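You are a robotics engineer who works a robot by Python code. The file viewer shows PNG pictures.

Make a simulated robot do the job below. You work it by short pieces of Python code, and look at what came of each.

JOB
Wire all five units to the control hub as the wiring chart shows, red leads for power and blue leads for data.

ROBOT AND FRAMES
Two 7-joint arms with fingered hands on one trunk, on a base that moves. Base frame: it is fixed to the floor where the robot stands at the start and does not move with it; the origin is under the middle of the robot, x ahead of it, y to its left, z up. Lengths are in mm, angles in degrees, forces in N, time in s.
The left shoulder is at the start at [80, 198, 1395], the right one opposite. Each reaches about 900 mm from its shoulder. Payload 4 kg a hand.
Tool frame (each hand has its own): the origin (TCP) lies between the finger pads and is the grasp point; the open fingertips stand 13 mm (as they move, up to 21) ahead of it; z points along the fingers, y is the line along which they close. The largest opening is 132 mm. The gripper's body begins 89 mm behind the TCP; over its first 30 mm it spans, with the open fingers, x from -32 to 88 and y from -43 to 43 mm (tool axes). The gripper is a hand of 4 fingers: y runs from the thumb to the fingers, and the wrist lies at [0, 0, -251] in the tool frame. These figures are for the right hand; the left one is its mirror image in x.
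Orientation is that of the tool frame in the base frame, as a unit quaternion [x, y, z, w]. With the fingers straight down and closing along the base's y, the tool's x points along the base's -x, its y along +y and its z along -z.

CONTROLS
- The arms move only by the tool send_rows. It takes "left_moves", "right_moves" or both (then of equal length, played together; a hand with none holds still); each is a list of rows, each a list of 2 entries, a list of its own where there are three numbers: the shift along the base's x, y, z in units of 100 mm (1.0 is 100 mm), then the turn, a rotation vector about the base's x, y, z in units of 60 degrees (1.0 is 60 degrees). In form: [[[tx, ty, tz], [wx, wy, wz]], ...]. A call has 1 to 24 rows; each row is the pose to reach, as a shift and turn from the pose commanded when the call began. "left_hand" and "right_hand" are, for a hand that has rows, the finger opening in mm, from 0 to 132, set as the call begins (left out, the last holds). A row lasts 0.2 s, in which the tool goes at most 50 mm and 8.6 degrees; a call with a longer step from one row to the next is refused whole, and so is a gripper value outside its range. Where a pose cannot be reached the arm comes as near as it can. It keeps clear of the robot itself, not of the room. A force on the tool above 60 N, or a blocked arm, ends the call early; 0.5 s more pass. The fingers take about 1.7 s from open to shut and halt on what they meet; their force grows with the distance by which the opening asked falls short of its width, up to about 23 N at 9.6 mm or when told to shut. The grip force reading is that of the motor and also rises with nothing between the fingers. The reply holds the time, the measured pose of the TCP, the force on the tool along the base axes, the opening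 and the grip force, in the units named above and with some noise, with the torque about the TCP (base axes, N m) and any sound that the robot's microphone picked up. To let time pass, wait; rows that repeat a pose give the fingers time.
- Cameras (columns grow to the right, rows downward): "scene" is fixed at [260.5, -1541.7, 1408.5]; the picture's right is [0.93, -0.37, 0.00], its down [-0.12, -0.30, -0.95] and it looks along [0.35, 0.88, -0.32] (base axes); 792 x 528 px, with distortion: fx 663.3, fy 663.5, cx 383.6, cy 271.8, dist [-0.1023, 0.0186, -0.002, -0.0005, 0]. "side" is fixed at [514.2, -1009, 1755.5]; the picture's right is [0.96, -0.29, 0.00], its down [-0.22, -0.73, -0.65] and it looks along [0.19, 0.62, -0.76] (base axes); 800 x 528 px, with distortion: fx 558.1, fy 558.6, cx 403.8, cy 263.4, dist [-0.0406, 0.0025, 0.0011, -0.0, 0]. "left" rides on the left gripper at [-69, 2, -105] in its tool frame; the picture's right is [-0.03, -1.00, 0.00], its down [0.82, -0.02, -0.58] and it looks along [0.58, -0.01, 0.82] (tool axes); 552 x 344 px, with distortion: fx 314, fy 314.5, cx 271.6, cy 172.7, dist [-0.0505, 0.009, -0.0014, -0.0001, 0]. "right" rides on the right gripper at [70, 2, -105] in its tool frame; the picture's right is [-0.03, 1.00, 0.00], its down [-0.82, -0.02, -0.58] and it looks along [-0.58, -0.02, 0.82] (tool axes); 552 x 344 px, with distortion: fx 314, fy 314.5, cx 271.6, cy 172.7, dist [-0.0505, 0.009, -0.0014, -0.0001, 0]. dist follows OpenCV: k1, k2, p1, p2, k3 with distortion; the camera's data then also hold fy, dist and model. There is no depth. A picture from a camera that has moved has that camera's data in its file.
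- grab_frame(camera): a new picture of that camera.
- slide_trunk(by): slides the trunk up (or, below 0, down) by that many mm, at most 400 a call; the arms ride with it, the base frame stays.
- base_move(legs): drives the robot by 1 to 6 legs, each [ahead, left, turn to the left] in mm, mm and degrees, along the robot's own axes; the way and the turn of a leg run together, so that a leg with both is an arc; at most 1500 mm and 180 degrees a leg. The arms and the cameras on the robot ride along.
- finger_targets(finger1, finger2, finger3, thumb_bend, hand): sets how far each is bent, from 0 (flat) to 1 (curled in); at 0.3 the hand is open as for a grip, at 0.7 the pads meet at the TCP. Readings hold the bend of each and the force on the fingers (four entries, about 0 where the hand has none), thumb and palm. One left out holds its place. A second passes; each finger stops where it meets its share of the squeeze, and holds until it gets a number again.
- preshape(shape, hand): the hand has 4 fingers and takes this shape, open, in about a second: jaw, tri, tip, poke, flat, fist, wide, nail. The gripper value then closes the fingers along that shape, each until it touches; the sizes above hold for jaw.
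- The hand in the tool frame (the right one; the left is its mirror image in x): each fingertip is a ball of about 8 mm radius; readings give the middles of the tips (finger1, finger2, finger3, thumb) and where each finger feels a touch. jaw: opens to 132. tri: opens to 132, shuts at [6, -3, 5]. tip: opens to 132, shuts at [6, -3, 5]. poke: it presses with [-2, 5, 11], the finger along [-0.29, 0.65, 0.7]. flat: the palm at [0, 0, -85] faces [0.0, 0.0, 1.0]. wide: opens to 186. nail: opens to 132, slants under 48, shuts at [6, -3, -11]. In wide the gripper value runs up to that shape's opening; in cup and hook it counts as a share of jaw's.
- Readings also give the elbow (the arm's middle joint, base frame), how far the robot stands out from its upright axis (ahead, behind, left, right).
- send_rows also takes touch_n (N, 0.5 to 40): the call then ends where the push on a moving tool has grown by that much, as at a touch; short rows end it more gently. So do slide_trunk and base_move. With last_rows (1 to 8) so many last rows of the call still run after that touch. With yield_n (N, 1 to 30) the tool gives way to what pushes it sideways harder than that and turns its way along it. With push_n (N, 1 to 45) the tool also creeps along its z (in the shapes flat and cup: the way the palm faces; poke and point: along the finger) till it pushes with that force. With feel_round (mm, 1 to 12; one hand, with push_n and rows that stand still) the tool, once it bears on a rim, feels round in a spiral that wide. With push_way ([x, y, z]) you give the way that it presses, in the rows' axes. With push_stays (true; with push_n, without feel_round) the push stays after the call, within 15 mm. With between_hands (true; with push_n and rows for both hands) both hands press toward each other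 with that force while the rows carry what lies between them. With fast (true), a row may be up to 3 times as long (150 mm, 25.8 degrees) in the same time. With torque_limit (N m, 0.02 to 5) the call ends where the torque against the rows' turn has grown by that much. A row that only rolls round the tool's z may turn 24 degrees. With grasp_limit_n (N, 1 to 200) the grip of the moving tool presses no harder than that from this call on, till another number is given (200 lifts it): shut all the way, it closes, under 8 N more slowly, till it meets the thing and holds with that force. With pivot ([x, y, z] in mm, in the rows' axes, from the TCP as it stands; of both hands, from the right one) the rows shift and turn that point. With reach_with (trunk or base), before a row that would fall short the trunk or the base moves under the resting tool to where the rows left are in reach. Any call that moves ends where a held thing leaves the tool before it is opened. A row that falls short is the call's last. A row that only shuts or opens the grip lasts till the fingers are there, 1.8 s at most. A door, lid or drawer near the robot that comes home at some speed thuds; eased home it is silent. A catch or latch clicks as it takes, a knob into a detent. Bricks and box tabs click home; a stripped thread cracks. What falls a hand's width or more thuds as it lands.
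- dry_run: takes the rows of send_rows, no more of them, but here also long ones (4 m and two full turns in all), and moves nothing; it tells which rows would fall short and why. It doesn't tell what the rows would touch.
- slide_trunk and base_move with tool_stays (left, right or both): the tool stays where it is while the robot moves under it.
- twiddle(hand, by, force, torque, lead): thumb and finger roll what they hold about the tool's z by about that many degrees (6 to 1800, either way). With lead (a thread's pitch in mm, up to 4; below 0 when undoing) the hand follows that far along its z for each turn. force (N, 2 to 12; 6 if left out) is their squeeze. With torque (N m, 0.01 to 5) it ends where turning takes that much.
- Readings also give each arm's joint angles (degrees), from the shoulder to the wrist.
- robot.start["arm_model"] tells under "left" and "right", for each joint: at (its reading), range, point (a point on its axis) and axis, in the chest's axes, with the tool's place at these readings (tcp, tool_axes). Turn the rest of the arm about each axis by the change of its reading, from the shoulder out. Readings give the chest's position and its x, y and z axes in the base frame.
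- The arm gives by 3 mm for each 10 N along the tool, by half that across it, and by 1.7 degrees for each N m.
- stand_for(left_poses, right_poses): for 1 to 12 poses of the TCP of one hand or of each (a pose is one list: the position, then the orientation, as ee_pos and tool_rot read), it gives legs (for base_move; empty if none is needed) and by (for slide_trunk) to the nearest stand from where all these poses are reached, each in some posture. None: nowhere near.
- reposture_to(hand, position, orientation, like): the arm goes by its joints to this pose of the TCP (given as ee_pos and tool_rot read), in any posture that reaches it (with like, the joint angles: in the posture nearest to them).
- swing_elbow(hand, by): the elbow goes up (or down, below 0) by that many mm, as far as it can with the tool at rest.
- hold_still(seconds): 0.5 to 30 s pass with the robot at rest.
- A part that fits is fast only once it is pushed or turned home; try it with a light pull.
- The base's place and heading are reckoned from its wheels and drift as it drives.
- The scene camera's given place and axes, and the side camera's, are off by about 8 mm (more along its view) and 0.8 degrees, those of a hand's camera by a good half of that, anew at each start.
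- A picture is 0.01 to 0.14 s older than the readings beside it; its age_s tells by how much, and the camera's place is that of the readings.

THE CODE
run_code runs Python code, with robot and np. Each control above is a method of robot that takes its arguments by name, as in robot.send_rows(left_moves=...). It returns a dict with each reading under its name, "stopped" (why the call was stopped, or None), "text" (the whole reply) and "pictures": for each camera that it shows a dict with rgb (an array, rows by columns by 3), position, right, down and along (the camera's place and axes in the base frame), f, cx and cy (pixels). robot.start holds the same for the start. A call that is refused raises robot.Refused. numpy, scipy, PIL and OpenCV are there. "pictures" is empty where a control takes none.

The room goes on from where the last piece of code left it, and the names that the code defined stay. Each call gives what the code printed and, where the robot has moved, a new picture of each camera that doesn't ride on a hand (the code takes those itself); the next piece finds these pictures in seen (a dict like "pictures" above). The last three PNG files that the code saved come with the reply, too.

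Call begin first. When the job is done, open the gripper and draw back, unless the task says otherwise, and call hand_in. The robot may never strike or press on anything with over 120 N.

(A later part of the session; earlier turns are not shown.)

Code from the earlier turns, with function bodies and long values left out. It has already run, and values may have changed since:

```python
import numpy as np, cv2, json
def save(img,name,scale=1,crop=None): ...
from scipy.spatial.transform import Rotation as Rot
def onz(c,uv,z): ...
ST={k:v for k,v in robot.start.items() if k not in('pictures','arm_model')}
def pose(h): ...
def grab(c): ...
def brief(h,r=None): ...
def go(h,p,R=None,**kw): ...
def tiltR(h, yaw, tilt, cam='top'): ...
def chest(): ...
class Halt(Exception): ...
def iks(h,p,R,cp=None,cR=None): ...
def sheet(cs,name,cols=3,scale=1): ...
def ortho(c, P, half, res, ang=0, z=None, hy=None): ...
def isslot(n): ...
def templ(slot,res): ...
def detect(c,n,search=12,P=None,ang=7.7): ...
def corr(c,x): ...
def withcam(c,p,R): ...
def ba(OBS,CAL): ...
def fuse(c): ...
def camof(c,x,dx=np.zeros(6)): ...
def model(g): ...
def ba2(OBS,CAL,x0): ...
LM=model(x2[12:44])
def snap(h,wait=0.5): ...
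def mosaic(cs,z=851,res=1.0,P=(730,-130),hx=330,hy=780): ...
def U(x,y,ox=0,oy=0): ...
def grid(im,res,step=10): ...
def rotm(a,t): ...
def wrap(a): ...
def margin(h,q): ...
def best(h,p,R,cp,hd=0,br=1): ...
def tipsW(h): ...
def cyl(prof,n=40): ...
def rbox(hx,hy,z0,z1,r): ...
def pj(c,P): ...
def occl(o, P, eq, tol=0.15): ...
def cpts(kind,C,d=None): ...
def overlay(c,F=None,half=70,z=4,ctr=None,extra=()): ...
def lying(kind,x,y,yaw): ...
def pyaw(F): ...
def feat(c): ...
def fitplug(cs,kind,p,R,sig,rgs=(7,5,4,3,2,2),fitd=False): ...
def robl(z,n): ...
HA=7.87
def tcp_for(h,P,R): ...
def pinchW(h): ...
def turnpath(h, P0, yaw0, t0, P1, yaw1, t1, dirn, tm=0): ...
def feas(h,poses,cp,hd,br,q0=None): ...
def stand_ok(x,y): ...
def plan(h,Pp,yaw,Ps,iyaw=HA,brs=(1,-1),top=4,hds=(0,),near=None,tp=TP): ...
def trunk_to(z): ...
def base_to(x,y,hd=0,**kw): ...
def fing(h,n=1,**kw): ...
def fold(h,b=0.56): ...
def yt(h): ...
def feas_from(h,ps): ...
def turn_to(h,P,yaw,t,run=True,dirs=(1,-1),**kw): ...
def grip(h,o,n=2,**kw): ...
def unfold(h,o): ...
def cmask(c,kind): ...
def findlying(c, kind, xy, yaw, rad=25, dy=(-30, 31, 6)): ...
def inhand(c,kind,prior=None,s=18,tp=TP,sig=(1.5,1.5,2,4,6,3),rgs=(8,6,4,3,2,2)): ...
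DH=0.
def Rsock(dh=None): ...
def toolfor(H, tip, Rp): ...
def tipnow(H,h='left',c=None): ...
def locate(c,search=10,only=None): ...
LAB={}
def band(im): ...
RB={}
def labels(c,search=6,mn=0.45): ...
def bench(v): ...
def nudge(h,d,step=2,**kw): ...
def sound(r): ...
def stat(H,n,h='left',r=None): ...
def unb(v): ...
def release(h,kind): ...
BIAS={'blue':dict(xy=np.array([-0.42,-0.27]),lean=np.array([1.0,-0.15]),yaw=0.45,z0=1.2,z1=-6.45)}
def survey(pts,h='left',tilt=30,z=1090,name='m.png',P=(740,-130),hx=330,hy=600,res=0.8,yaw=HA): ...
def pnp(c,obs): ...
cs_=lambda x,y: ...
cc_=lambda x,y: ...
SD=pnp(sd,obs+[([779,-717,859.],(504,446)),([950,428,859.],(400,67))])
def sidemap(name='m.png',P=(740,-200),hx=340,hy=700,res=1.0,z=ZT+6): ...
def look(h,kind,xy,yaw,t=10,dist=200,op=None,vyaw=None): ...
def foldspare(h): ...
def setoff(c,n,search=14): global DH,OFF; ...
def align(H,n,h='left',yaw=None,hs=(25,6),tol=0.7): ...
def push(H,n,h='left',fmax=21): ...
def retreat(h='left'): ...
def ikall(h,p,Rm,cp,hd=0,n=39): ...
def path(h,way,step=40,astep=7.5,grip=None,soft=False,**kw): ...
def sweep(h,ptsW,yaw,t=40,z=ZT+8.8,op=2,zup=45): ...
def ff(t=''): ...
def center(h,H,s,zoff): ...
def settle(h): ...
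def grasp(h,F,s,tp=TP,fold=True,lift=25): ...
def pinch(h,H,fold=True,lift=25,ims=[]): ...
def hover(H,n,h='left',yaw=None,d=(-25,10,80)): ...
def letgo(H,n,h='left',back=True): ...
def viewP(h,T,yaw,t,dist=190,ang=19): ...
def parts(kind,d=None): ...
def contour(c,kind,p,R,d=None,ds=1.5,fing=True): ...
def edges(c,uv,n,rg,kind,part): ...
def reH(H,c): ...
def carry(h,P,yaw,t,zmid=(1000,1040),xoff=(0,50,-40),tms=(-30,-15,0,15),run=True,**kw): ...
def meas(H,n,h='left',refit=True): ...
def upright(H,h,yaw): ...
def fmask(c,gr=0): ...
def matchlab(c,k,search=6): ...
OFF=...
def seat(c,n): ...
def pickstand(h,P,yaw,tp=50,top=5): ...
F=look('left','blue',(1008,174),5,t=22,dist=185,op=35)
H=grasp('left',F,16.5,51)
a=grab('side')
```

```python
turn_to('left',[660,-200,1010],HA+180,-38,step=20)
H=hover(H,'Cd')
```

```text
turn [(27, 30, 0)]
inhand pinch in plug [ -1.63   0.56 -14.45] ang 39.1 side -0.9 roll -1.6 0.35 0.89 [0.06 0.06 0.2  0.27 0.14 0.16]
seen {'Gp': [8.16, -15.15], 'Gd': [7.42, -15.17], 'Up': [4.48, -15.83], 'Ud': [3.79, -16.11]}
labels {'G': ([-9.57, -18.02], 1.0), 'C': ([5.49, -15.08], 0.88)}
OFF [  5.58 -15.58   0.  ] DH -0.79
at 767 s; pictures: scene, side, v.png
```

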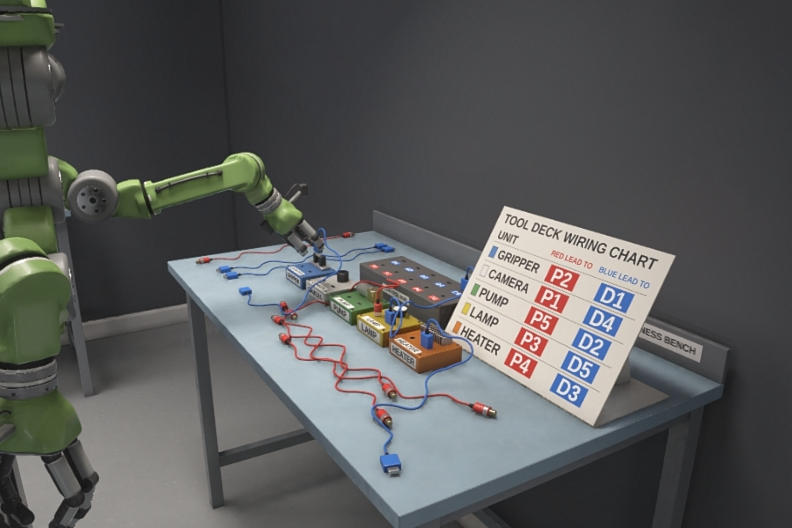

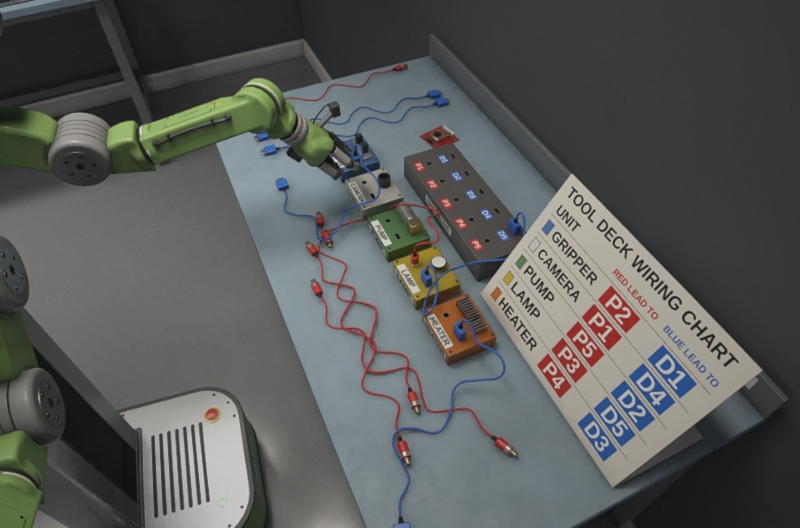

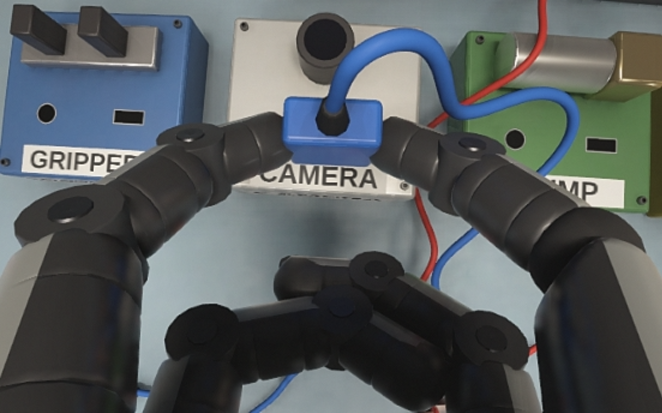

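```python
def matchlab(c,k,search=6):
    P,hx,hy,_=LAB[k]
    if (P-c['position'])@c['along']<40: return None
    uv=pj(c,(P+OFF)[None])[0]
    if not(5<uv[0]<547 and 5<uv[1]<339): return None
    if 'fm' not in c: c['fm']=fmask(c)
    im,W=ortho(c,P+OFF,hx+search+5,0.25,HA+DH,hy=hy+search+5);m=(ortho({**c,'rgb':c['fm']},P+OFF,hx+search+5,0.25,HA+DH,hy=hy+search+5)[0]>200).astype(np.float32)[20:-20,20:-20]
    b=band(im)[20:-20,20:-20]*m;W=W[20:-20,20:-20];t=RB[k];one=np.ones_like(t)
    et=cv2.matchTemplate(m,t*t,cv2.TM_CCORR)
    s=cv2.matchTemplate(b,t,cv2.TM_CCORR)/np.sqrt(np.maximum(et*cv2.matchTemplate(b*b,one,cv2.TM_CCORR),1e-6));s[et<0.22*(t*t).sum()]=0;i,j=np.unravel_index(s.argmax(),s.shape)
    if i in(0,s.shape[0]-1) or j in(0,s.shape[1]-1) or (s[i-1:i+2,j-1:j+2]==0).any(): return None
    di=0.5*(s[i-1,j]-s[i+1,j])/(s[i-1,j]-2*s[i,j]+s[i+1,j]); dj=0.5*(s[i,j-1]-s[i,j+1])/(s[i,j-1]-2*s[i,j]+s[i,j+1])
    Q=W[i+t.shape[0]//2,j+t.shape[1]//2]+di*(W[1,0]-W[0,0])+dj*(W[0,1]-W[0,0])
    return Q-P-np.radians(DH)*np.cross([0,0,1],P-LM[TGT])*(np.linalg.norm(P-LM[TGT])<60),float(s[i,j])
def insert(H,n,yaw=None):
    global TGT;TGT=n
    H=align(H,n,yaw=yaw);H,ok=push(H,n)
    if not ok: raise Halt('not home')
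    DONE.append(n);letgo(H,n);return H
DONE=['Ld','D5','Hd','Lp'];TGT='Cd'
H=insert(H,'Cd')
```

```text
err [-0.1 -0.8 25.5] lab 0.95 lean [-1.  0.] yaw -0.9 F [ 0.4 -0.   0. ] s -14.4 ang 39.9 fit 0.88 ff [20  0  0  0 21]
  err [-0.2  0.1  5.1] lab 0.9 lean [ 0.1 -0.1] yaw -0.8 F [ 0. -0. -0.] s -14.4 ang 39.7 fit 0.91 ff [21  0  0  0 21]
  err [-0.3  0.4  1.4] lab 0.9 lean [ 0.8 -0.2] yaw -0.9 F [-0.1  0.5  1.8] s -14.2 ang 39.1 fit 0.91 ff [21  0  0  0 21]
  err [-0.2  0.1  1.5] lab 0.89 lean [ 0.3 -0.3] yaw -0.9 F [-0.5 -0.2  3.6] s -14.1 ang 39.8 fit 0.92 ff [21  0  0  0 21]
  err [-0.3 -0.1 -0.9] lab 0.94 lean [ 2.  -0.2] yaw -0.6 F [-0.6  0.9  6.8] s -13.7 ang 38.4 fit 0.89 ff [22  0  0  0 21]
  err [-0.2 -0.1 -1.5] lab 0.92 lean [-1.1 -0.1] yaw -0.9 F [-1.7  1.1  9.3] s -13.7 ang 41.6 fit 0.93 ff [23  0  0  0 22]
  err [-0.3 -0.2 -2.3] lab 0.94 lean [ 2.  -0.2] yaw -0.5 F [-1.4  1.6 11.7] s -13.2 ang 38.8 fit 0.91 ff [24  0  0  0 22]
  err [-0.2 -0.2 -6.1] lab 0.96 lean [ 1. -0.] yaw -0.4 F [-2.2  0.3 11.5] s -13.3 ang 39.7 fit 0.91 ff [23  0  0  0 23]
['heard: snap']
  err [-0.1 -0.2 -6.9] lab 0.95 lean [ 1.2 -0.2] yaw -0.5 F [-2.4  0.9 14. ] s -13.1 ang 39.9 fit 0.92 ff [24  0  0  0 24]
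HOME z -6.1 -6.9
  err [-0.2 -0.3 -6. ] lab 0.96 lean [ 1.2 -0.2] yaw -0.5 F [-0.7 -0.3  7.1] s -13.6 ang 39.3 fit 0.91 ff [23  0  0  0 23]
  err [-0.2 -0.1 -6.7] lab 0.95 lean [ 1.2 -0.2] yaw -0.4 F [ 1.1 -2.1  0.1] s -14.3 ang 38.6 fit 0.91 ff [20  0  0  0 22]
  err [-0.1 -0.2 -6.6] lab 0.95 lean [ 1.2 -0.2] yaw -0.4 F [-0.2 -1.9 -0.5] s -14.3 ang 38.6 fit 0.92 ff [20  0  0  0 23]
open [-18.6, 30.5, 4.9] [-19.4, -30.5, 0.5] [0.2, 0.1, 0.0, 0.0, 0.0, 0.2] []
None [] [-0.01, 0.16, -0.16]
at 797 s; pictures: scene, side, o.png, l.png
```

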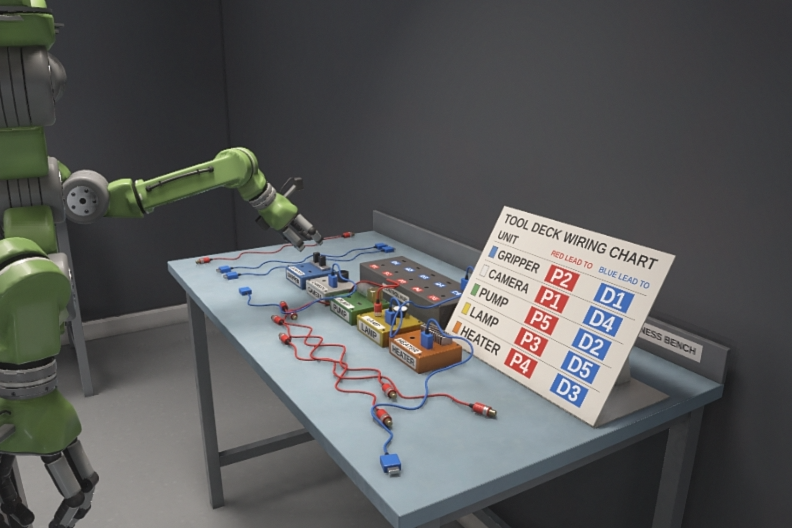

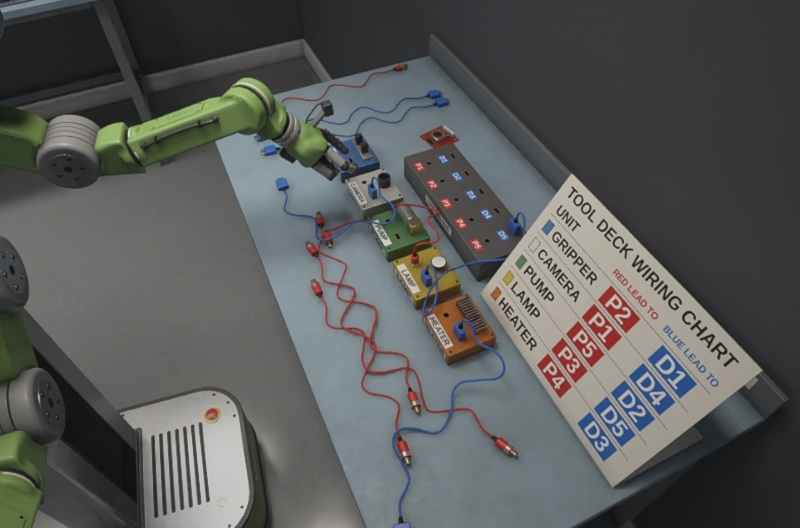

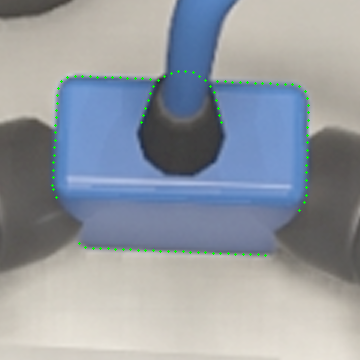

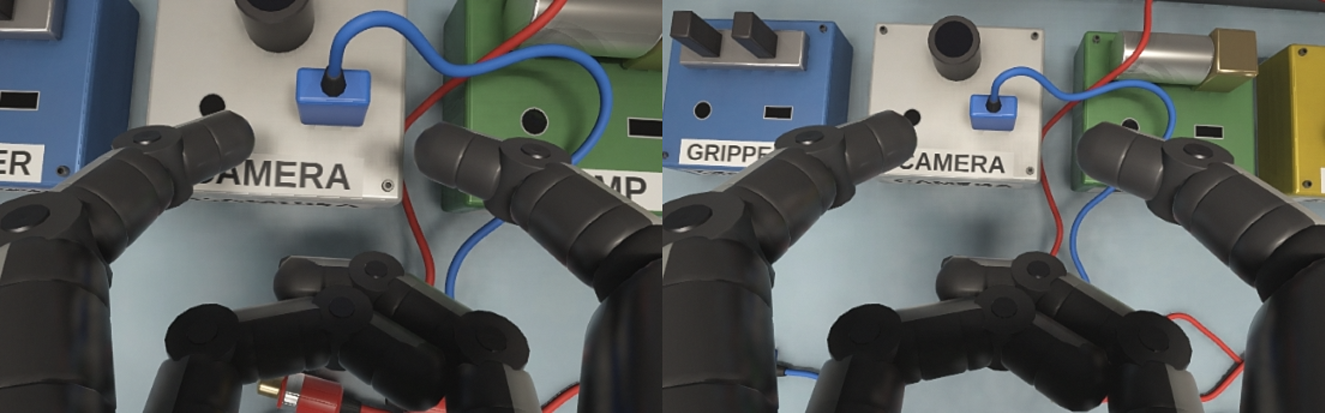

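```python
go('left',pose('left')[0]+[-20,0,50]);unfold('left',38)
p=onz(SD,(283,185),858);q=onz(SD,(286,203),853);print(p,np.degrees(np.arctan2(*(p-q)[[1,0]])))
res=plan('left',p+[0,-5,2],88,LM['D4'],brs=(-1,),top=6,tp=53)
```

```text
[534.54  13.76 858.  ] 87.0354486369263
left br -1 cands 35 [(27.7, 28, 150, -500, 1420, 0, -1, 1), (27.4, 31, 150, -570, 1380, 0, -1, 1), (27.2, 29, 200, -570, 1420, 0, -1, 1), (25.7, 41, 200, -710, 1330, 0, -1, 1), (25.2, 34, 200, -710, 1380, 0, -1, 1), (25.0, 27, 200, -500, 1420, 0, -1, 1)]
at 805 s; pictures: scene, side
```

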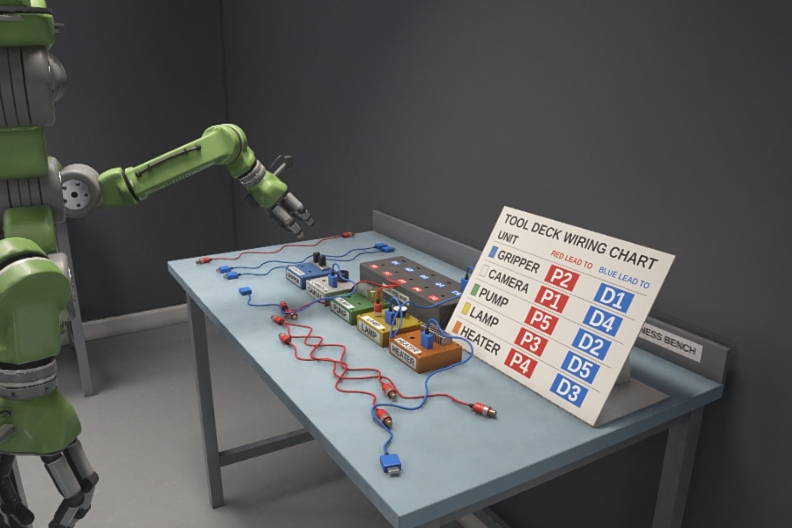

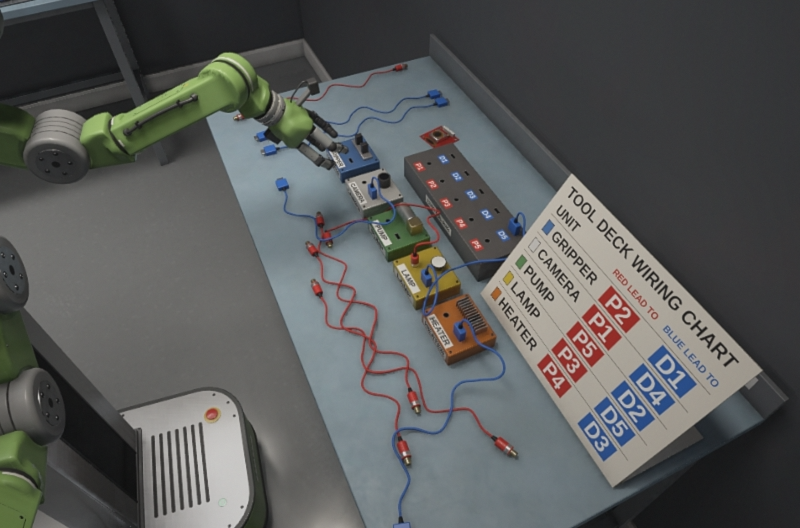

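```python
trunk_to(1400);base_to(165,-570)
carry('left',[560,-30,990],88,20,step=40,astep=7.5)
F=look('left','blue',p[:2],88,t=20,op=38);save(F['c'],'v.png',1.0)
H=grasp('left',F,18,53)
```

```text
base [163.9, -565.8, 0.1] chest [167.1, -574.2, 1399.7]
carry [[21.5, -100.6, 0.0, 1000.0, 0.0, 0.0], [22.8, -100.6, -15.0, 1000.0, 50.0, 0.0]]
turn [(32, 0, 0)]
lying [537.96  19.97 858.01] 95.5 score 0.86 0.2 0.97
turn [(35, 7, 0)]
pre [-0.92 -0.58 -1.21] 95.1 0.14 0.92
down False [-0.45  1.03 -0.95] [0.0, 0.1, 0.0, 0.0, 0.2, 0.0]
inhand pinch in plug [ -2.58   0.05 -17.46] ang 36.5 side -0.1 roll -0.0 0.21 0.9 [0.04 0.04 0.17 0.19 0.13 0.15]
grip [21.1, 0.1, 0.0, 0.0, 21.1, 0.0] 22.8 [-17.8, 18.3, 5.5] [-18.4, -16.8, 5.3] 3.5 -4.4
grip [21.2, 0.0, 0.0, 0.0, 21.4, 0.0] 23.2 [-17.8, 18.3, 5.5] [-18.4, -16.8, 5.3] 3.5 -4.4
fold [17.4, 8.5, -15.3] [21.8, 0.1, 0.0, 0.0, 21.8, 0.1]
inhand pinch in plug [ -0.85  -0.49 -15.22] ang 39.7 side -0.5 roll -1.0 0.52 0.73 [0.05 0.08 0.21 0.38 0.17 0.21]
at 839 s; pictures: scene, side, v.png, o.png
```

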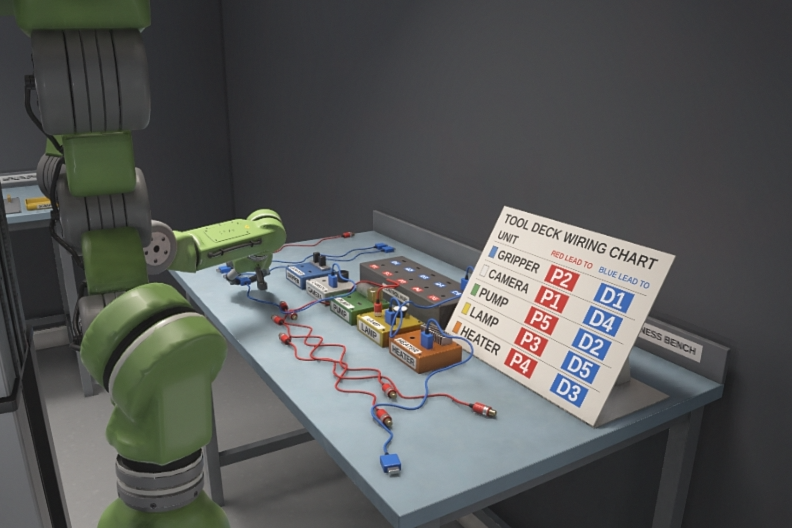

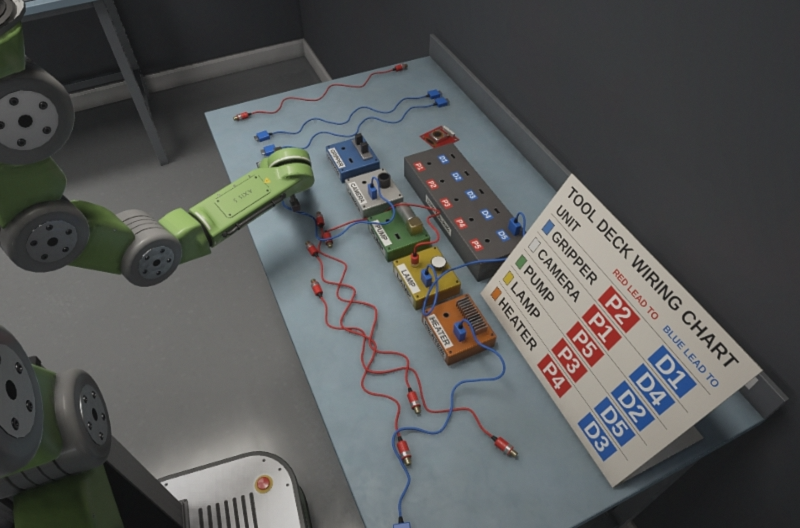

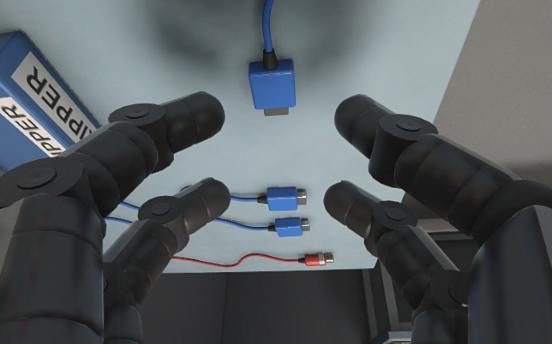

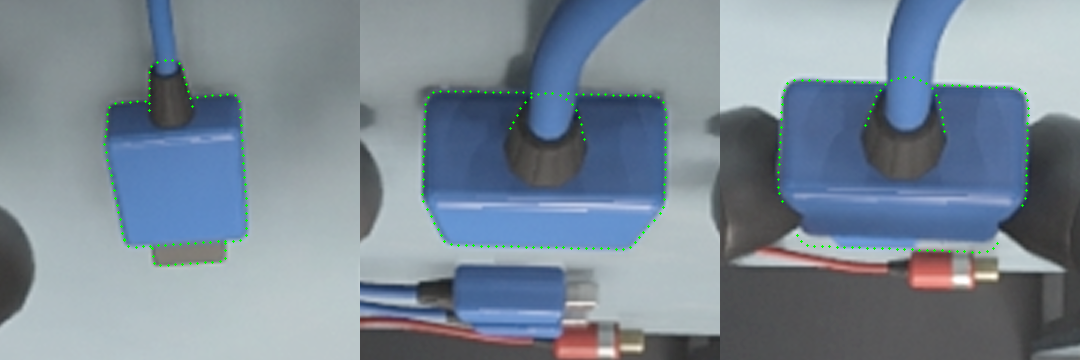

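```python
turn_to('left',[570,-20,1000],95,35,step=20)
c=snap('left');H=inhand(c,'blue',s=15.5,tp=53)
carry('left',[800,-190,1090],HA+180,-37,zmid=(1050,1080))
TGT='D4';H=hover(H,'D4',d=(-25,10,100))
```

```text
turn [(36, 0, 0)]
inhand pinch in plug [ -1.39  -0.6  -15.54] ang 36.9 side -1.5 roll -1.2 0.38 0.85 [0.05 0.05 0.21 0.23 0.14 0.17]
carry [[24.4, 92.8, -15.0, 1050.0, 50.0, -0.2], [18.7, 92.8, -30.0, 1050.0, 50.0, 0.0]]
inhand pinch in plug [ -1.38  -0.4  -15.06] ang 38.3 side -0.8 roll -0.9 0.33 0.85 [0.05 0.05 0.2  0.26 0.14 0.17]
seen {'D1': [7.09, -20.43], 'D2': [6.22, -20.64], 'P3': [5.38, -19.49], 'P5': [3.51, -19.7]}
labels {'D1': ([7.18, -20.22], 0.98), 'P3': ([5.23, -19.35], 0.94), 'D4': ([4.42, -20.58], 0.9)}
OFF [  4.5  -20.76   0.  ] DH -0.78
at 852 s; pictures: scene, side, v.png
```

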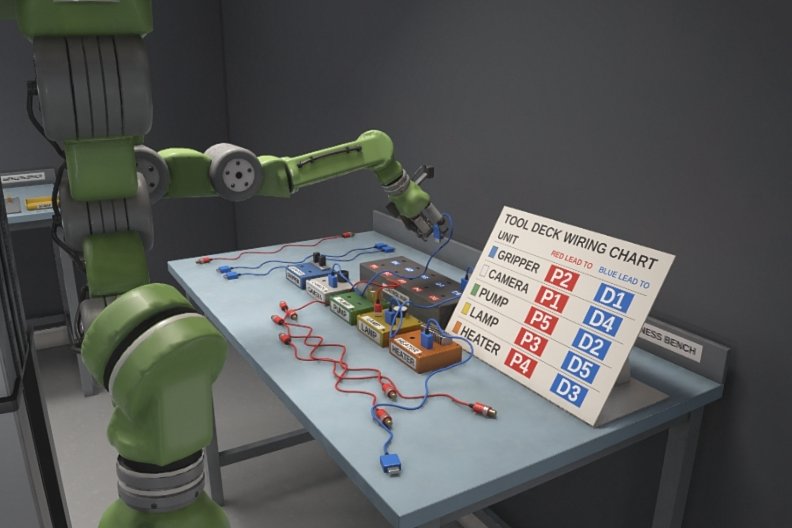

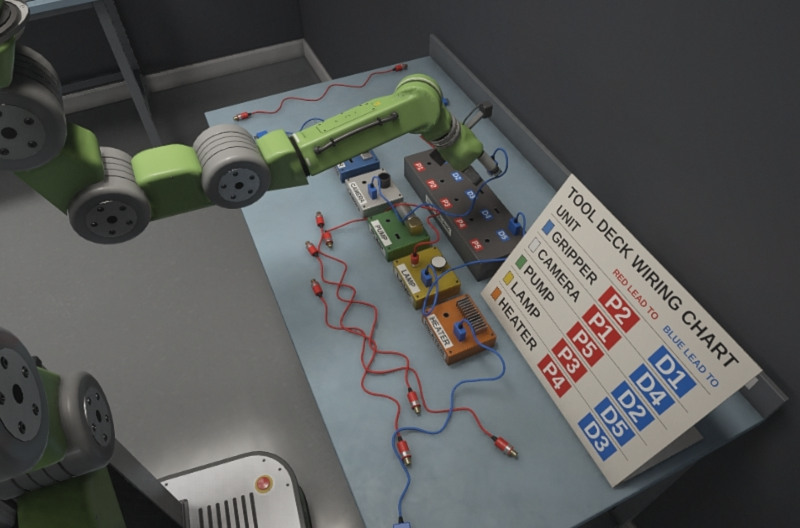

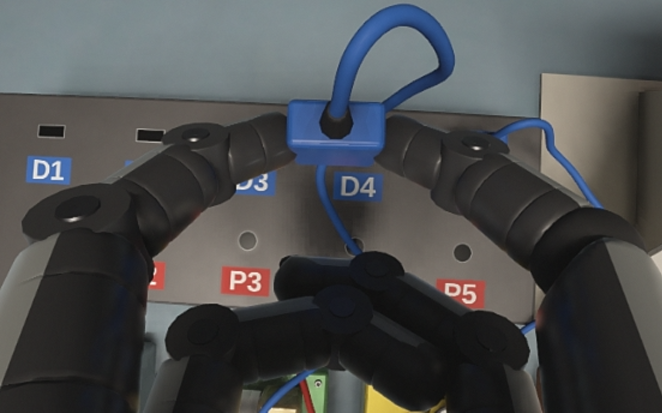

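```python
def at(H,n,d,yaw=None,step=8,tn=4,h='left'):
    r=go(h,*toolfor(H,LM[n]+OFF+unb(d),upright(H,h,HA+DH if yaw is None else yaw)),step=step,touch_n=tn,soft=True)
    if r['stopped']: print('touch',ST[h+'_wrist_force'],ST[h+'_finger forces'])
    return snap(h)
a=at(H,'D4',(0,35,60));b=at(H,'D4',(0,35,30));sheet([a,b],'l.png',2,1.3)
save(grab('side'),'v.png',3,(370,130,560,290))
```

```text
at 858 s; pictures: scene, side, l.png, v.png
```

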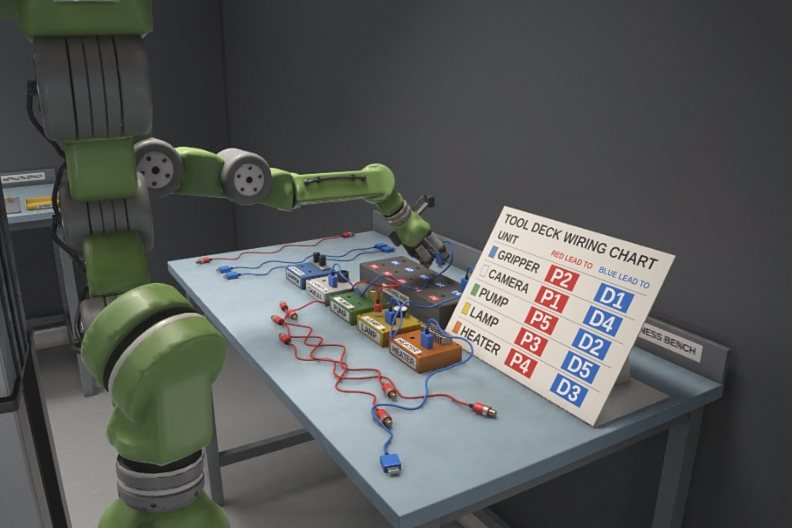

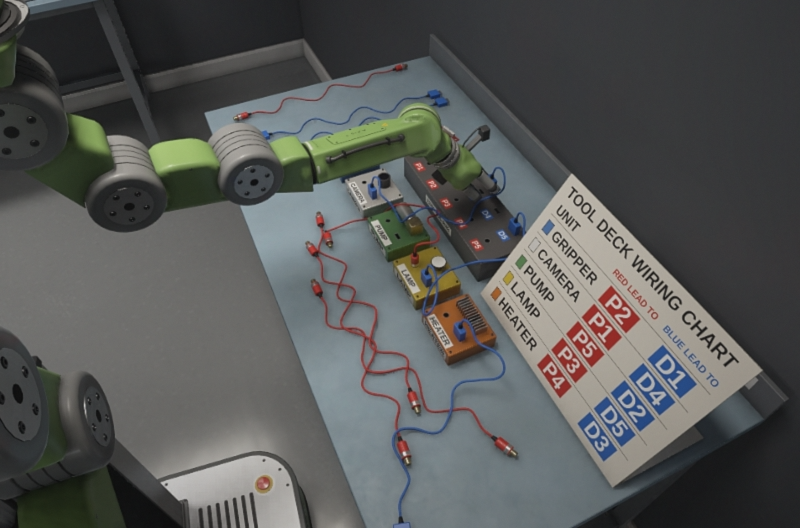

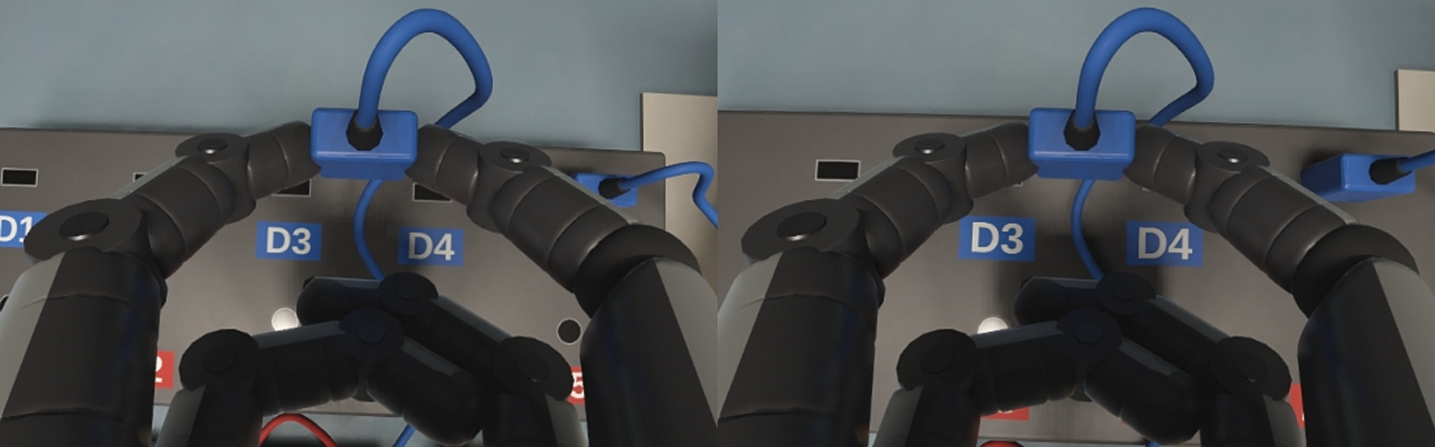

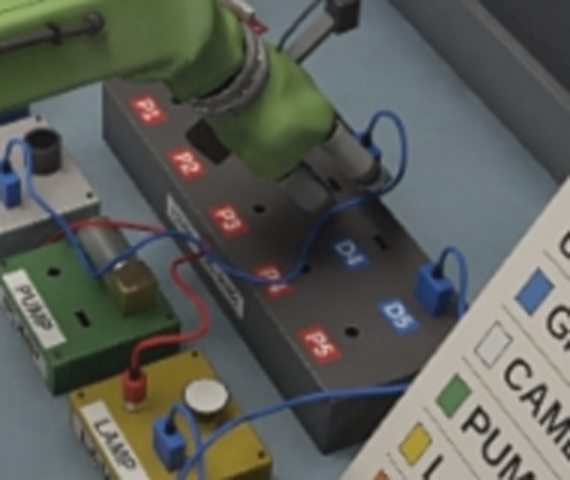

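```python
a=at(H,'D4',(0,35,10),step=4);print(ST['left_mean force']);b=at(H,'D4',(-14,20,12),step=4);c=at(H,'D4',(-14,0,12),step=4);sheet([a,b,c],'l.png',3,1.0)
save(grab('side'),'v.png',3,(370,130,560,290))
```

```text
[-0.09, 0.08, -0.06]
at 864 s; pictures: scene, side, l.png, v.png
```

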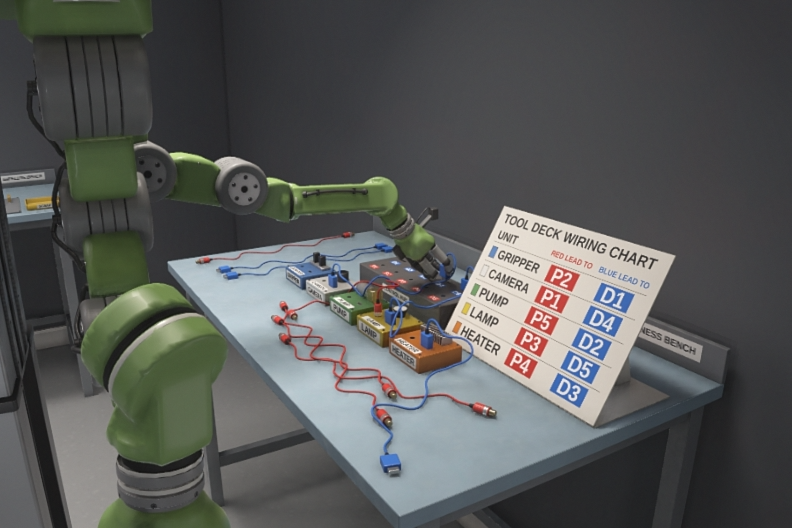

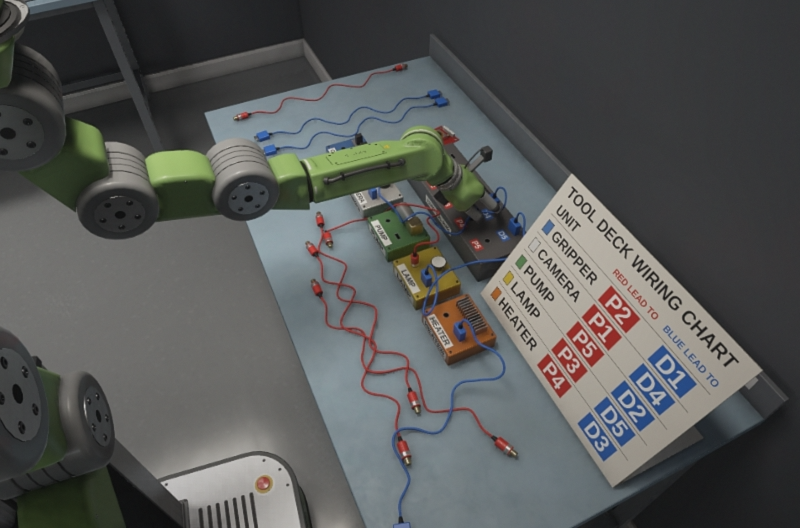

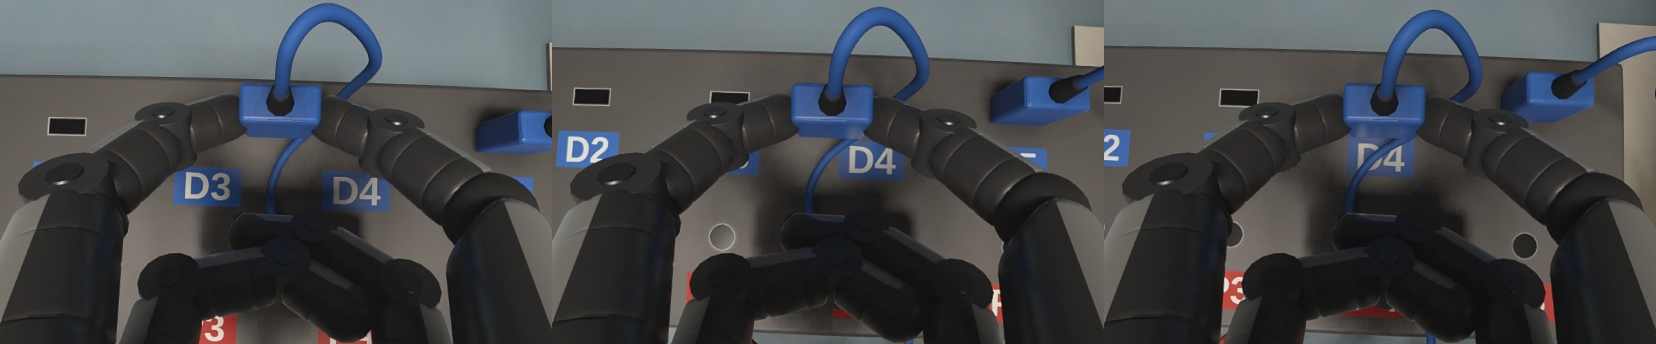

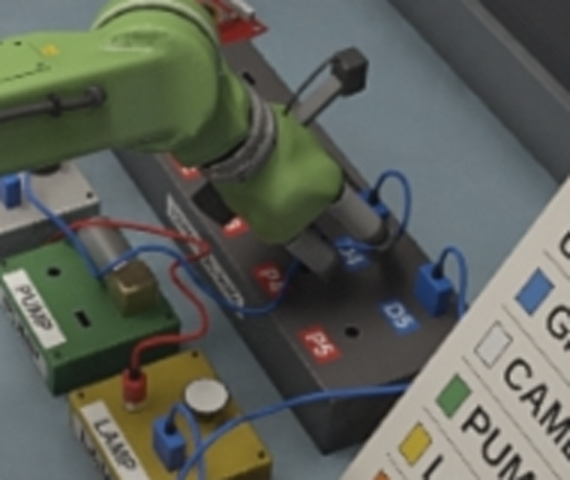

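```python
def push(H,n,h='left',fmax=22):
    B=BIAS[H['kind']];snapd=False;piv=0
    r=nudge(h,[0,0,-7],step=1,touch_n=3);H,e,c=meas(H,n,h)
    for it in range(16):
        if np.linalg.norm(e[:2]-B['xy'])>1.7 or np.abs(H['lean']).max()>8 or H['F'][2]>fmax:
            save(c,'l.png',1.5);save(overlay(c,H,60,3),'o.png');print('NOT HOME');return H,False
        d=np.clip((H['lean']-B['lean']*.5)*.3,-1.5,1.5)*(np.abs(H['lean']-B['lean']*.5)>1.2) + np.clip(H['F'][:2]*.2,-1,1)*(np.abs(H['F'][:2])>2)
        if max(ST[h+'_finger forces'][1:3])>2 and piv<3:
            piv+=1;p,R=pose(h);P=pinchW(h);R2=Rot.from_rotvec(R.as_matrix()[:,1]*np.radians(4))*R
            if R2.as_matrix()[2,2]>R.as_matrix()[2,2]: R2=Rot.from_rotvec(-R.as_matrix()[:,1]*np.radians(4))*R
            print('  pivot');r=go(h,tcp_for(h,P+unb([d[0],d[1],-1]),R2),R2,step=1,soft=True)
        else: r=nudge(h,unb([d[0],d[1],-3.5]),step=1)
        s=sound(r);H,e,c=meas(H,n,h)
        if s: print(s)
        if any('snap' in x or 'click' in x for x in s): snapd=True;break
    if snapd:
        z=e[2];r=nudge(h,[0,0,-2.5],step=1);H,e,c=meas(H,n,h);print('HOME z',round(z,1),round(e[2],1))
    save(overlay(c,H,60,3),'o.png');return H,snapd
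H=align(H,'D4',hs=(10,6))
```

```text
err [ 0.5 -0.8 11.7] lab 0.78 lean [-0.1 -0.5] yaw -0.7 F [-0.   0.3  0. ] s -15.2 ang 38.6 fit 0.87 ff [22  0  0  0 22]
  err [0.2 1.1 4.7] lab 0.71 lean [0.3 0.7] yaw -0.5 F [-0.4 -0.1  0. ] s -15.2 ang 37.9 fit 0.91 ff [22  0  0  0 22]
  err [-0.7 -0.7  7.7] lab 0.73 lean [-0.   0.7] yaw -0.5 F [ 0.3 -0.3 -0.4] s -15.2 ang 38.2 fit 0.91 ff [22  0  0  0 22]
at 869 s; pictures: scene, side, l.png, o.png
```

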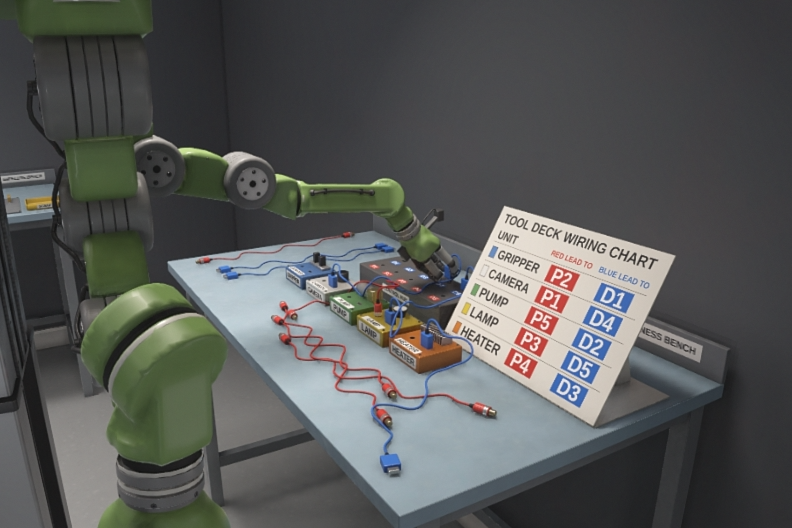

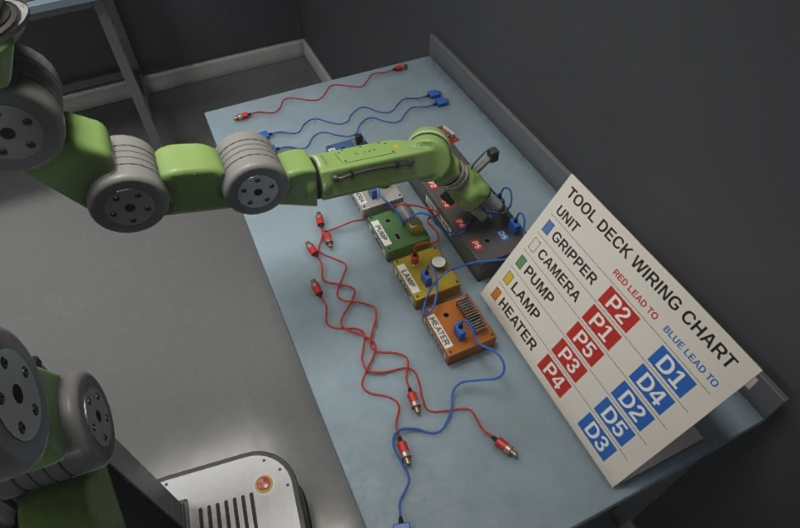

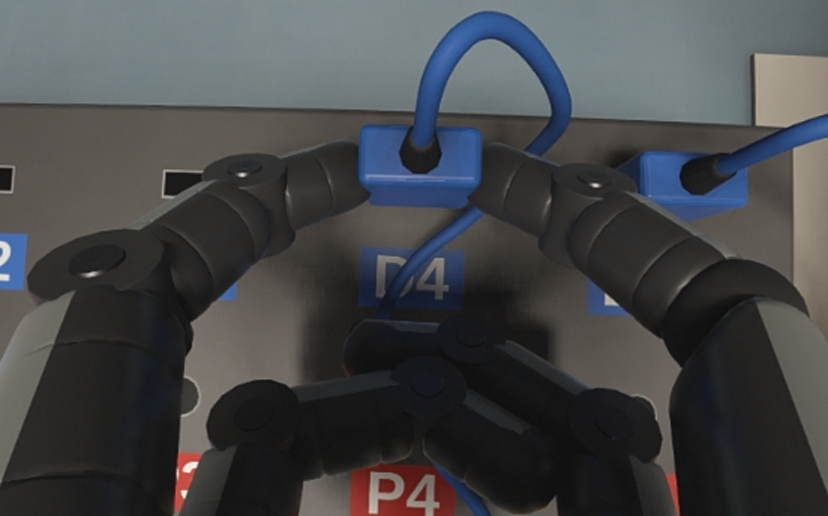

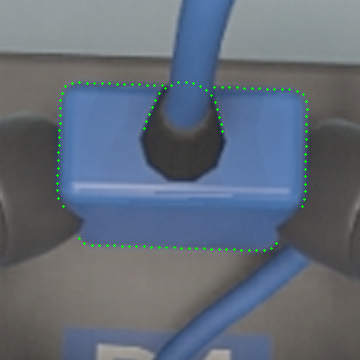

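```python
def topview(c,n,half=45,res=0.15,dz=2,kind=None):
    im=grid(ortho(c,LM[n]+OFF+[0,0,dz],half,res,HA+DH)[0],res);k=im.shape[0]//2
    if isslot(n): cv2.rectangle(im,(int(k-12.9/res),int(k-6.5/res)),(int(k+12.9/res),int(k+6.5/res)),(0,255,0),1)
    else: cv2.circle(im,(k,k),int(8.2/res),(0,255,0),1)
    return im
c=snap('left');save(topview(c,'D4'),'o.png')
```

```text
at 872 s; pictures: scene, side, o.png
```

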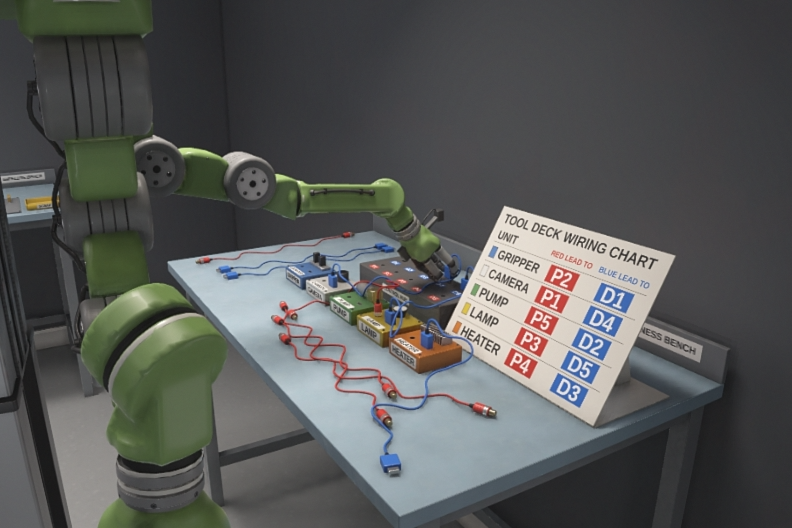

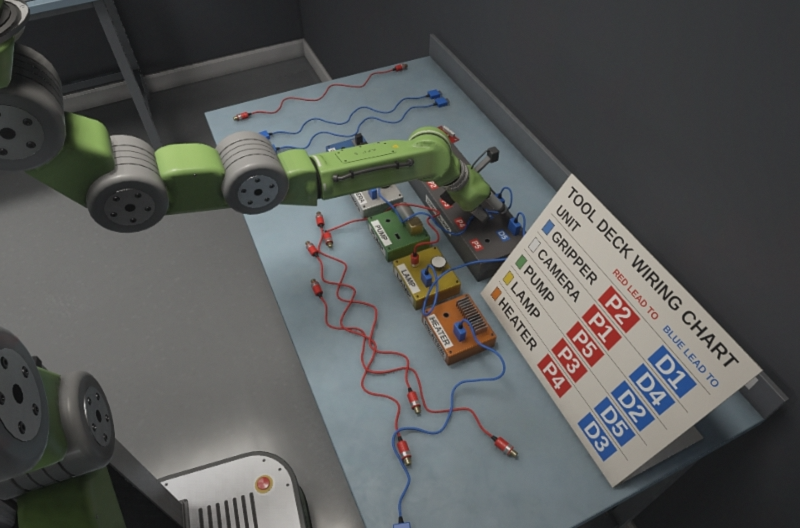

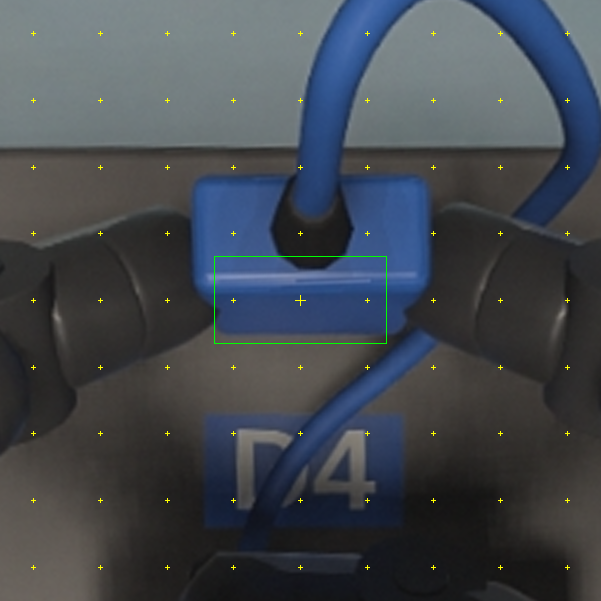

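```python
nudge('left',[0,0,-1.5]);H,ok=push(H,'D4')
if ok: DONE.append('D4');c=letgo(H,'D4')
```

```text
err [-0.3 -0.6  1.5] lab 0.7 lean [0.6 0.7] yaw -0.4 F [0.2 0.6 0.9] s -15.0 ang 37.6 fit 0.9 ff [23  0  0  0 22]
  err [-0.3 -0.5  2. ] lab 0.69 lean [0.7 0.4] yaw -0.3 F [-0.3  0.6  4.3] s -14.7 ang 37.9 fit 0.9 ff [23  0  0  0 22]
  err [-0.3 -0.1  1.2] lab 0.66 lean [-0.4  1.2] yaw -0.3 F [-0.7  1.8  6.6] s -14.5 ang 39.2 fit 0.92 ff [24  0  0  0 22]
  err [-0.2 -0.2 -1.2] lab 0.63 lean [-1.5  1. ] yaw -0.3 F [-1.2  2.   9.3] s -14.3 ang 40.6 fit 0.91 ff [25  0  0  0 23]
  err [-0.2 -0.  -1.5] lab 0.63 lean [-1.3  1.1] yaw -0.2 F [-1.6  2.3 12. ] s -13.9 ang 40.6 fit 0.9 ff [26  0  0  0 24]
  err [-0.3  0.  -3.5] lab 0.63 lean [-1.5  0.8] yaw -0.2 F [-1.7  0.7 13.2] s -14.1 ang 40.6 fit 0.9 ff [26  0  0  0 24]
  err [-0.4  0.  -5. ] lab 0.62 lean [-1.5  1. ] yaw 0.0 F [ 0.2  0.5 15.5] s -14.2 ang 40.7 fit 0.91 ff [26  0  0  0 24]
['heard: snap']
  err [-0.5  0.  -5.4] lab 0.62 lean [-1.9  1.1] yaw 0.0 F [ 0.3  1.2 17.9] s -14.1 ang 41.2 fit 0.9 ff [26  0  0  0 24]
HOME z -5.0 -5.4
  err [-0.4 -0.2 -5. ] lab 0.63 lean [-1.5  0.6] yaw -0.2 F [ 0.1 -0.4 11.2] s -14.4 ang 40.4 fit 0.89 ff [25  0  0  0 24]
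  err [-0.3 -0.1 -5.2] lab 0.63 lean [0.2 0.6] yaw -0.2 F [ 1.6 -0.8  3.3] s -14.9 ang 38.2 fit 0.92 ff [23  0  0  0 24]
  err [-0.3 -0.1 -5.8] lab 0.63 lean [1.9 0.6] yaw -0.1 F [ 2.2 -0.6  0.4] s -14.9 ang 36.2 fit 0.89 ff [23  0  0  0 23]
  err [-0.3 -0.2 -5.7] lab 0.63 lean [1.9 0.6] yaw -0.3 F [ 0.5  0.2 -1.6] s -15.0 ang 36.2 fit 0.89 ff [23  0  0  0 23]
open [-18.0, 31.5, 4.6] [-18.0, -28.7, -2.1] [0.0, 0.0, 0.0, 0.0, 0.0, 0.0] []
None [] [0.48, 0.19, 0.21]
at 904 s; pictures: scene, side, o.png, l.png
```

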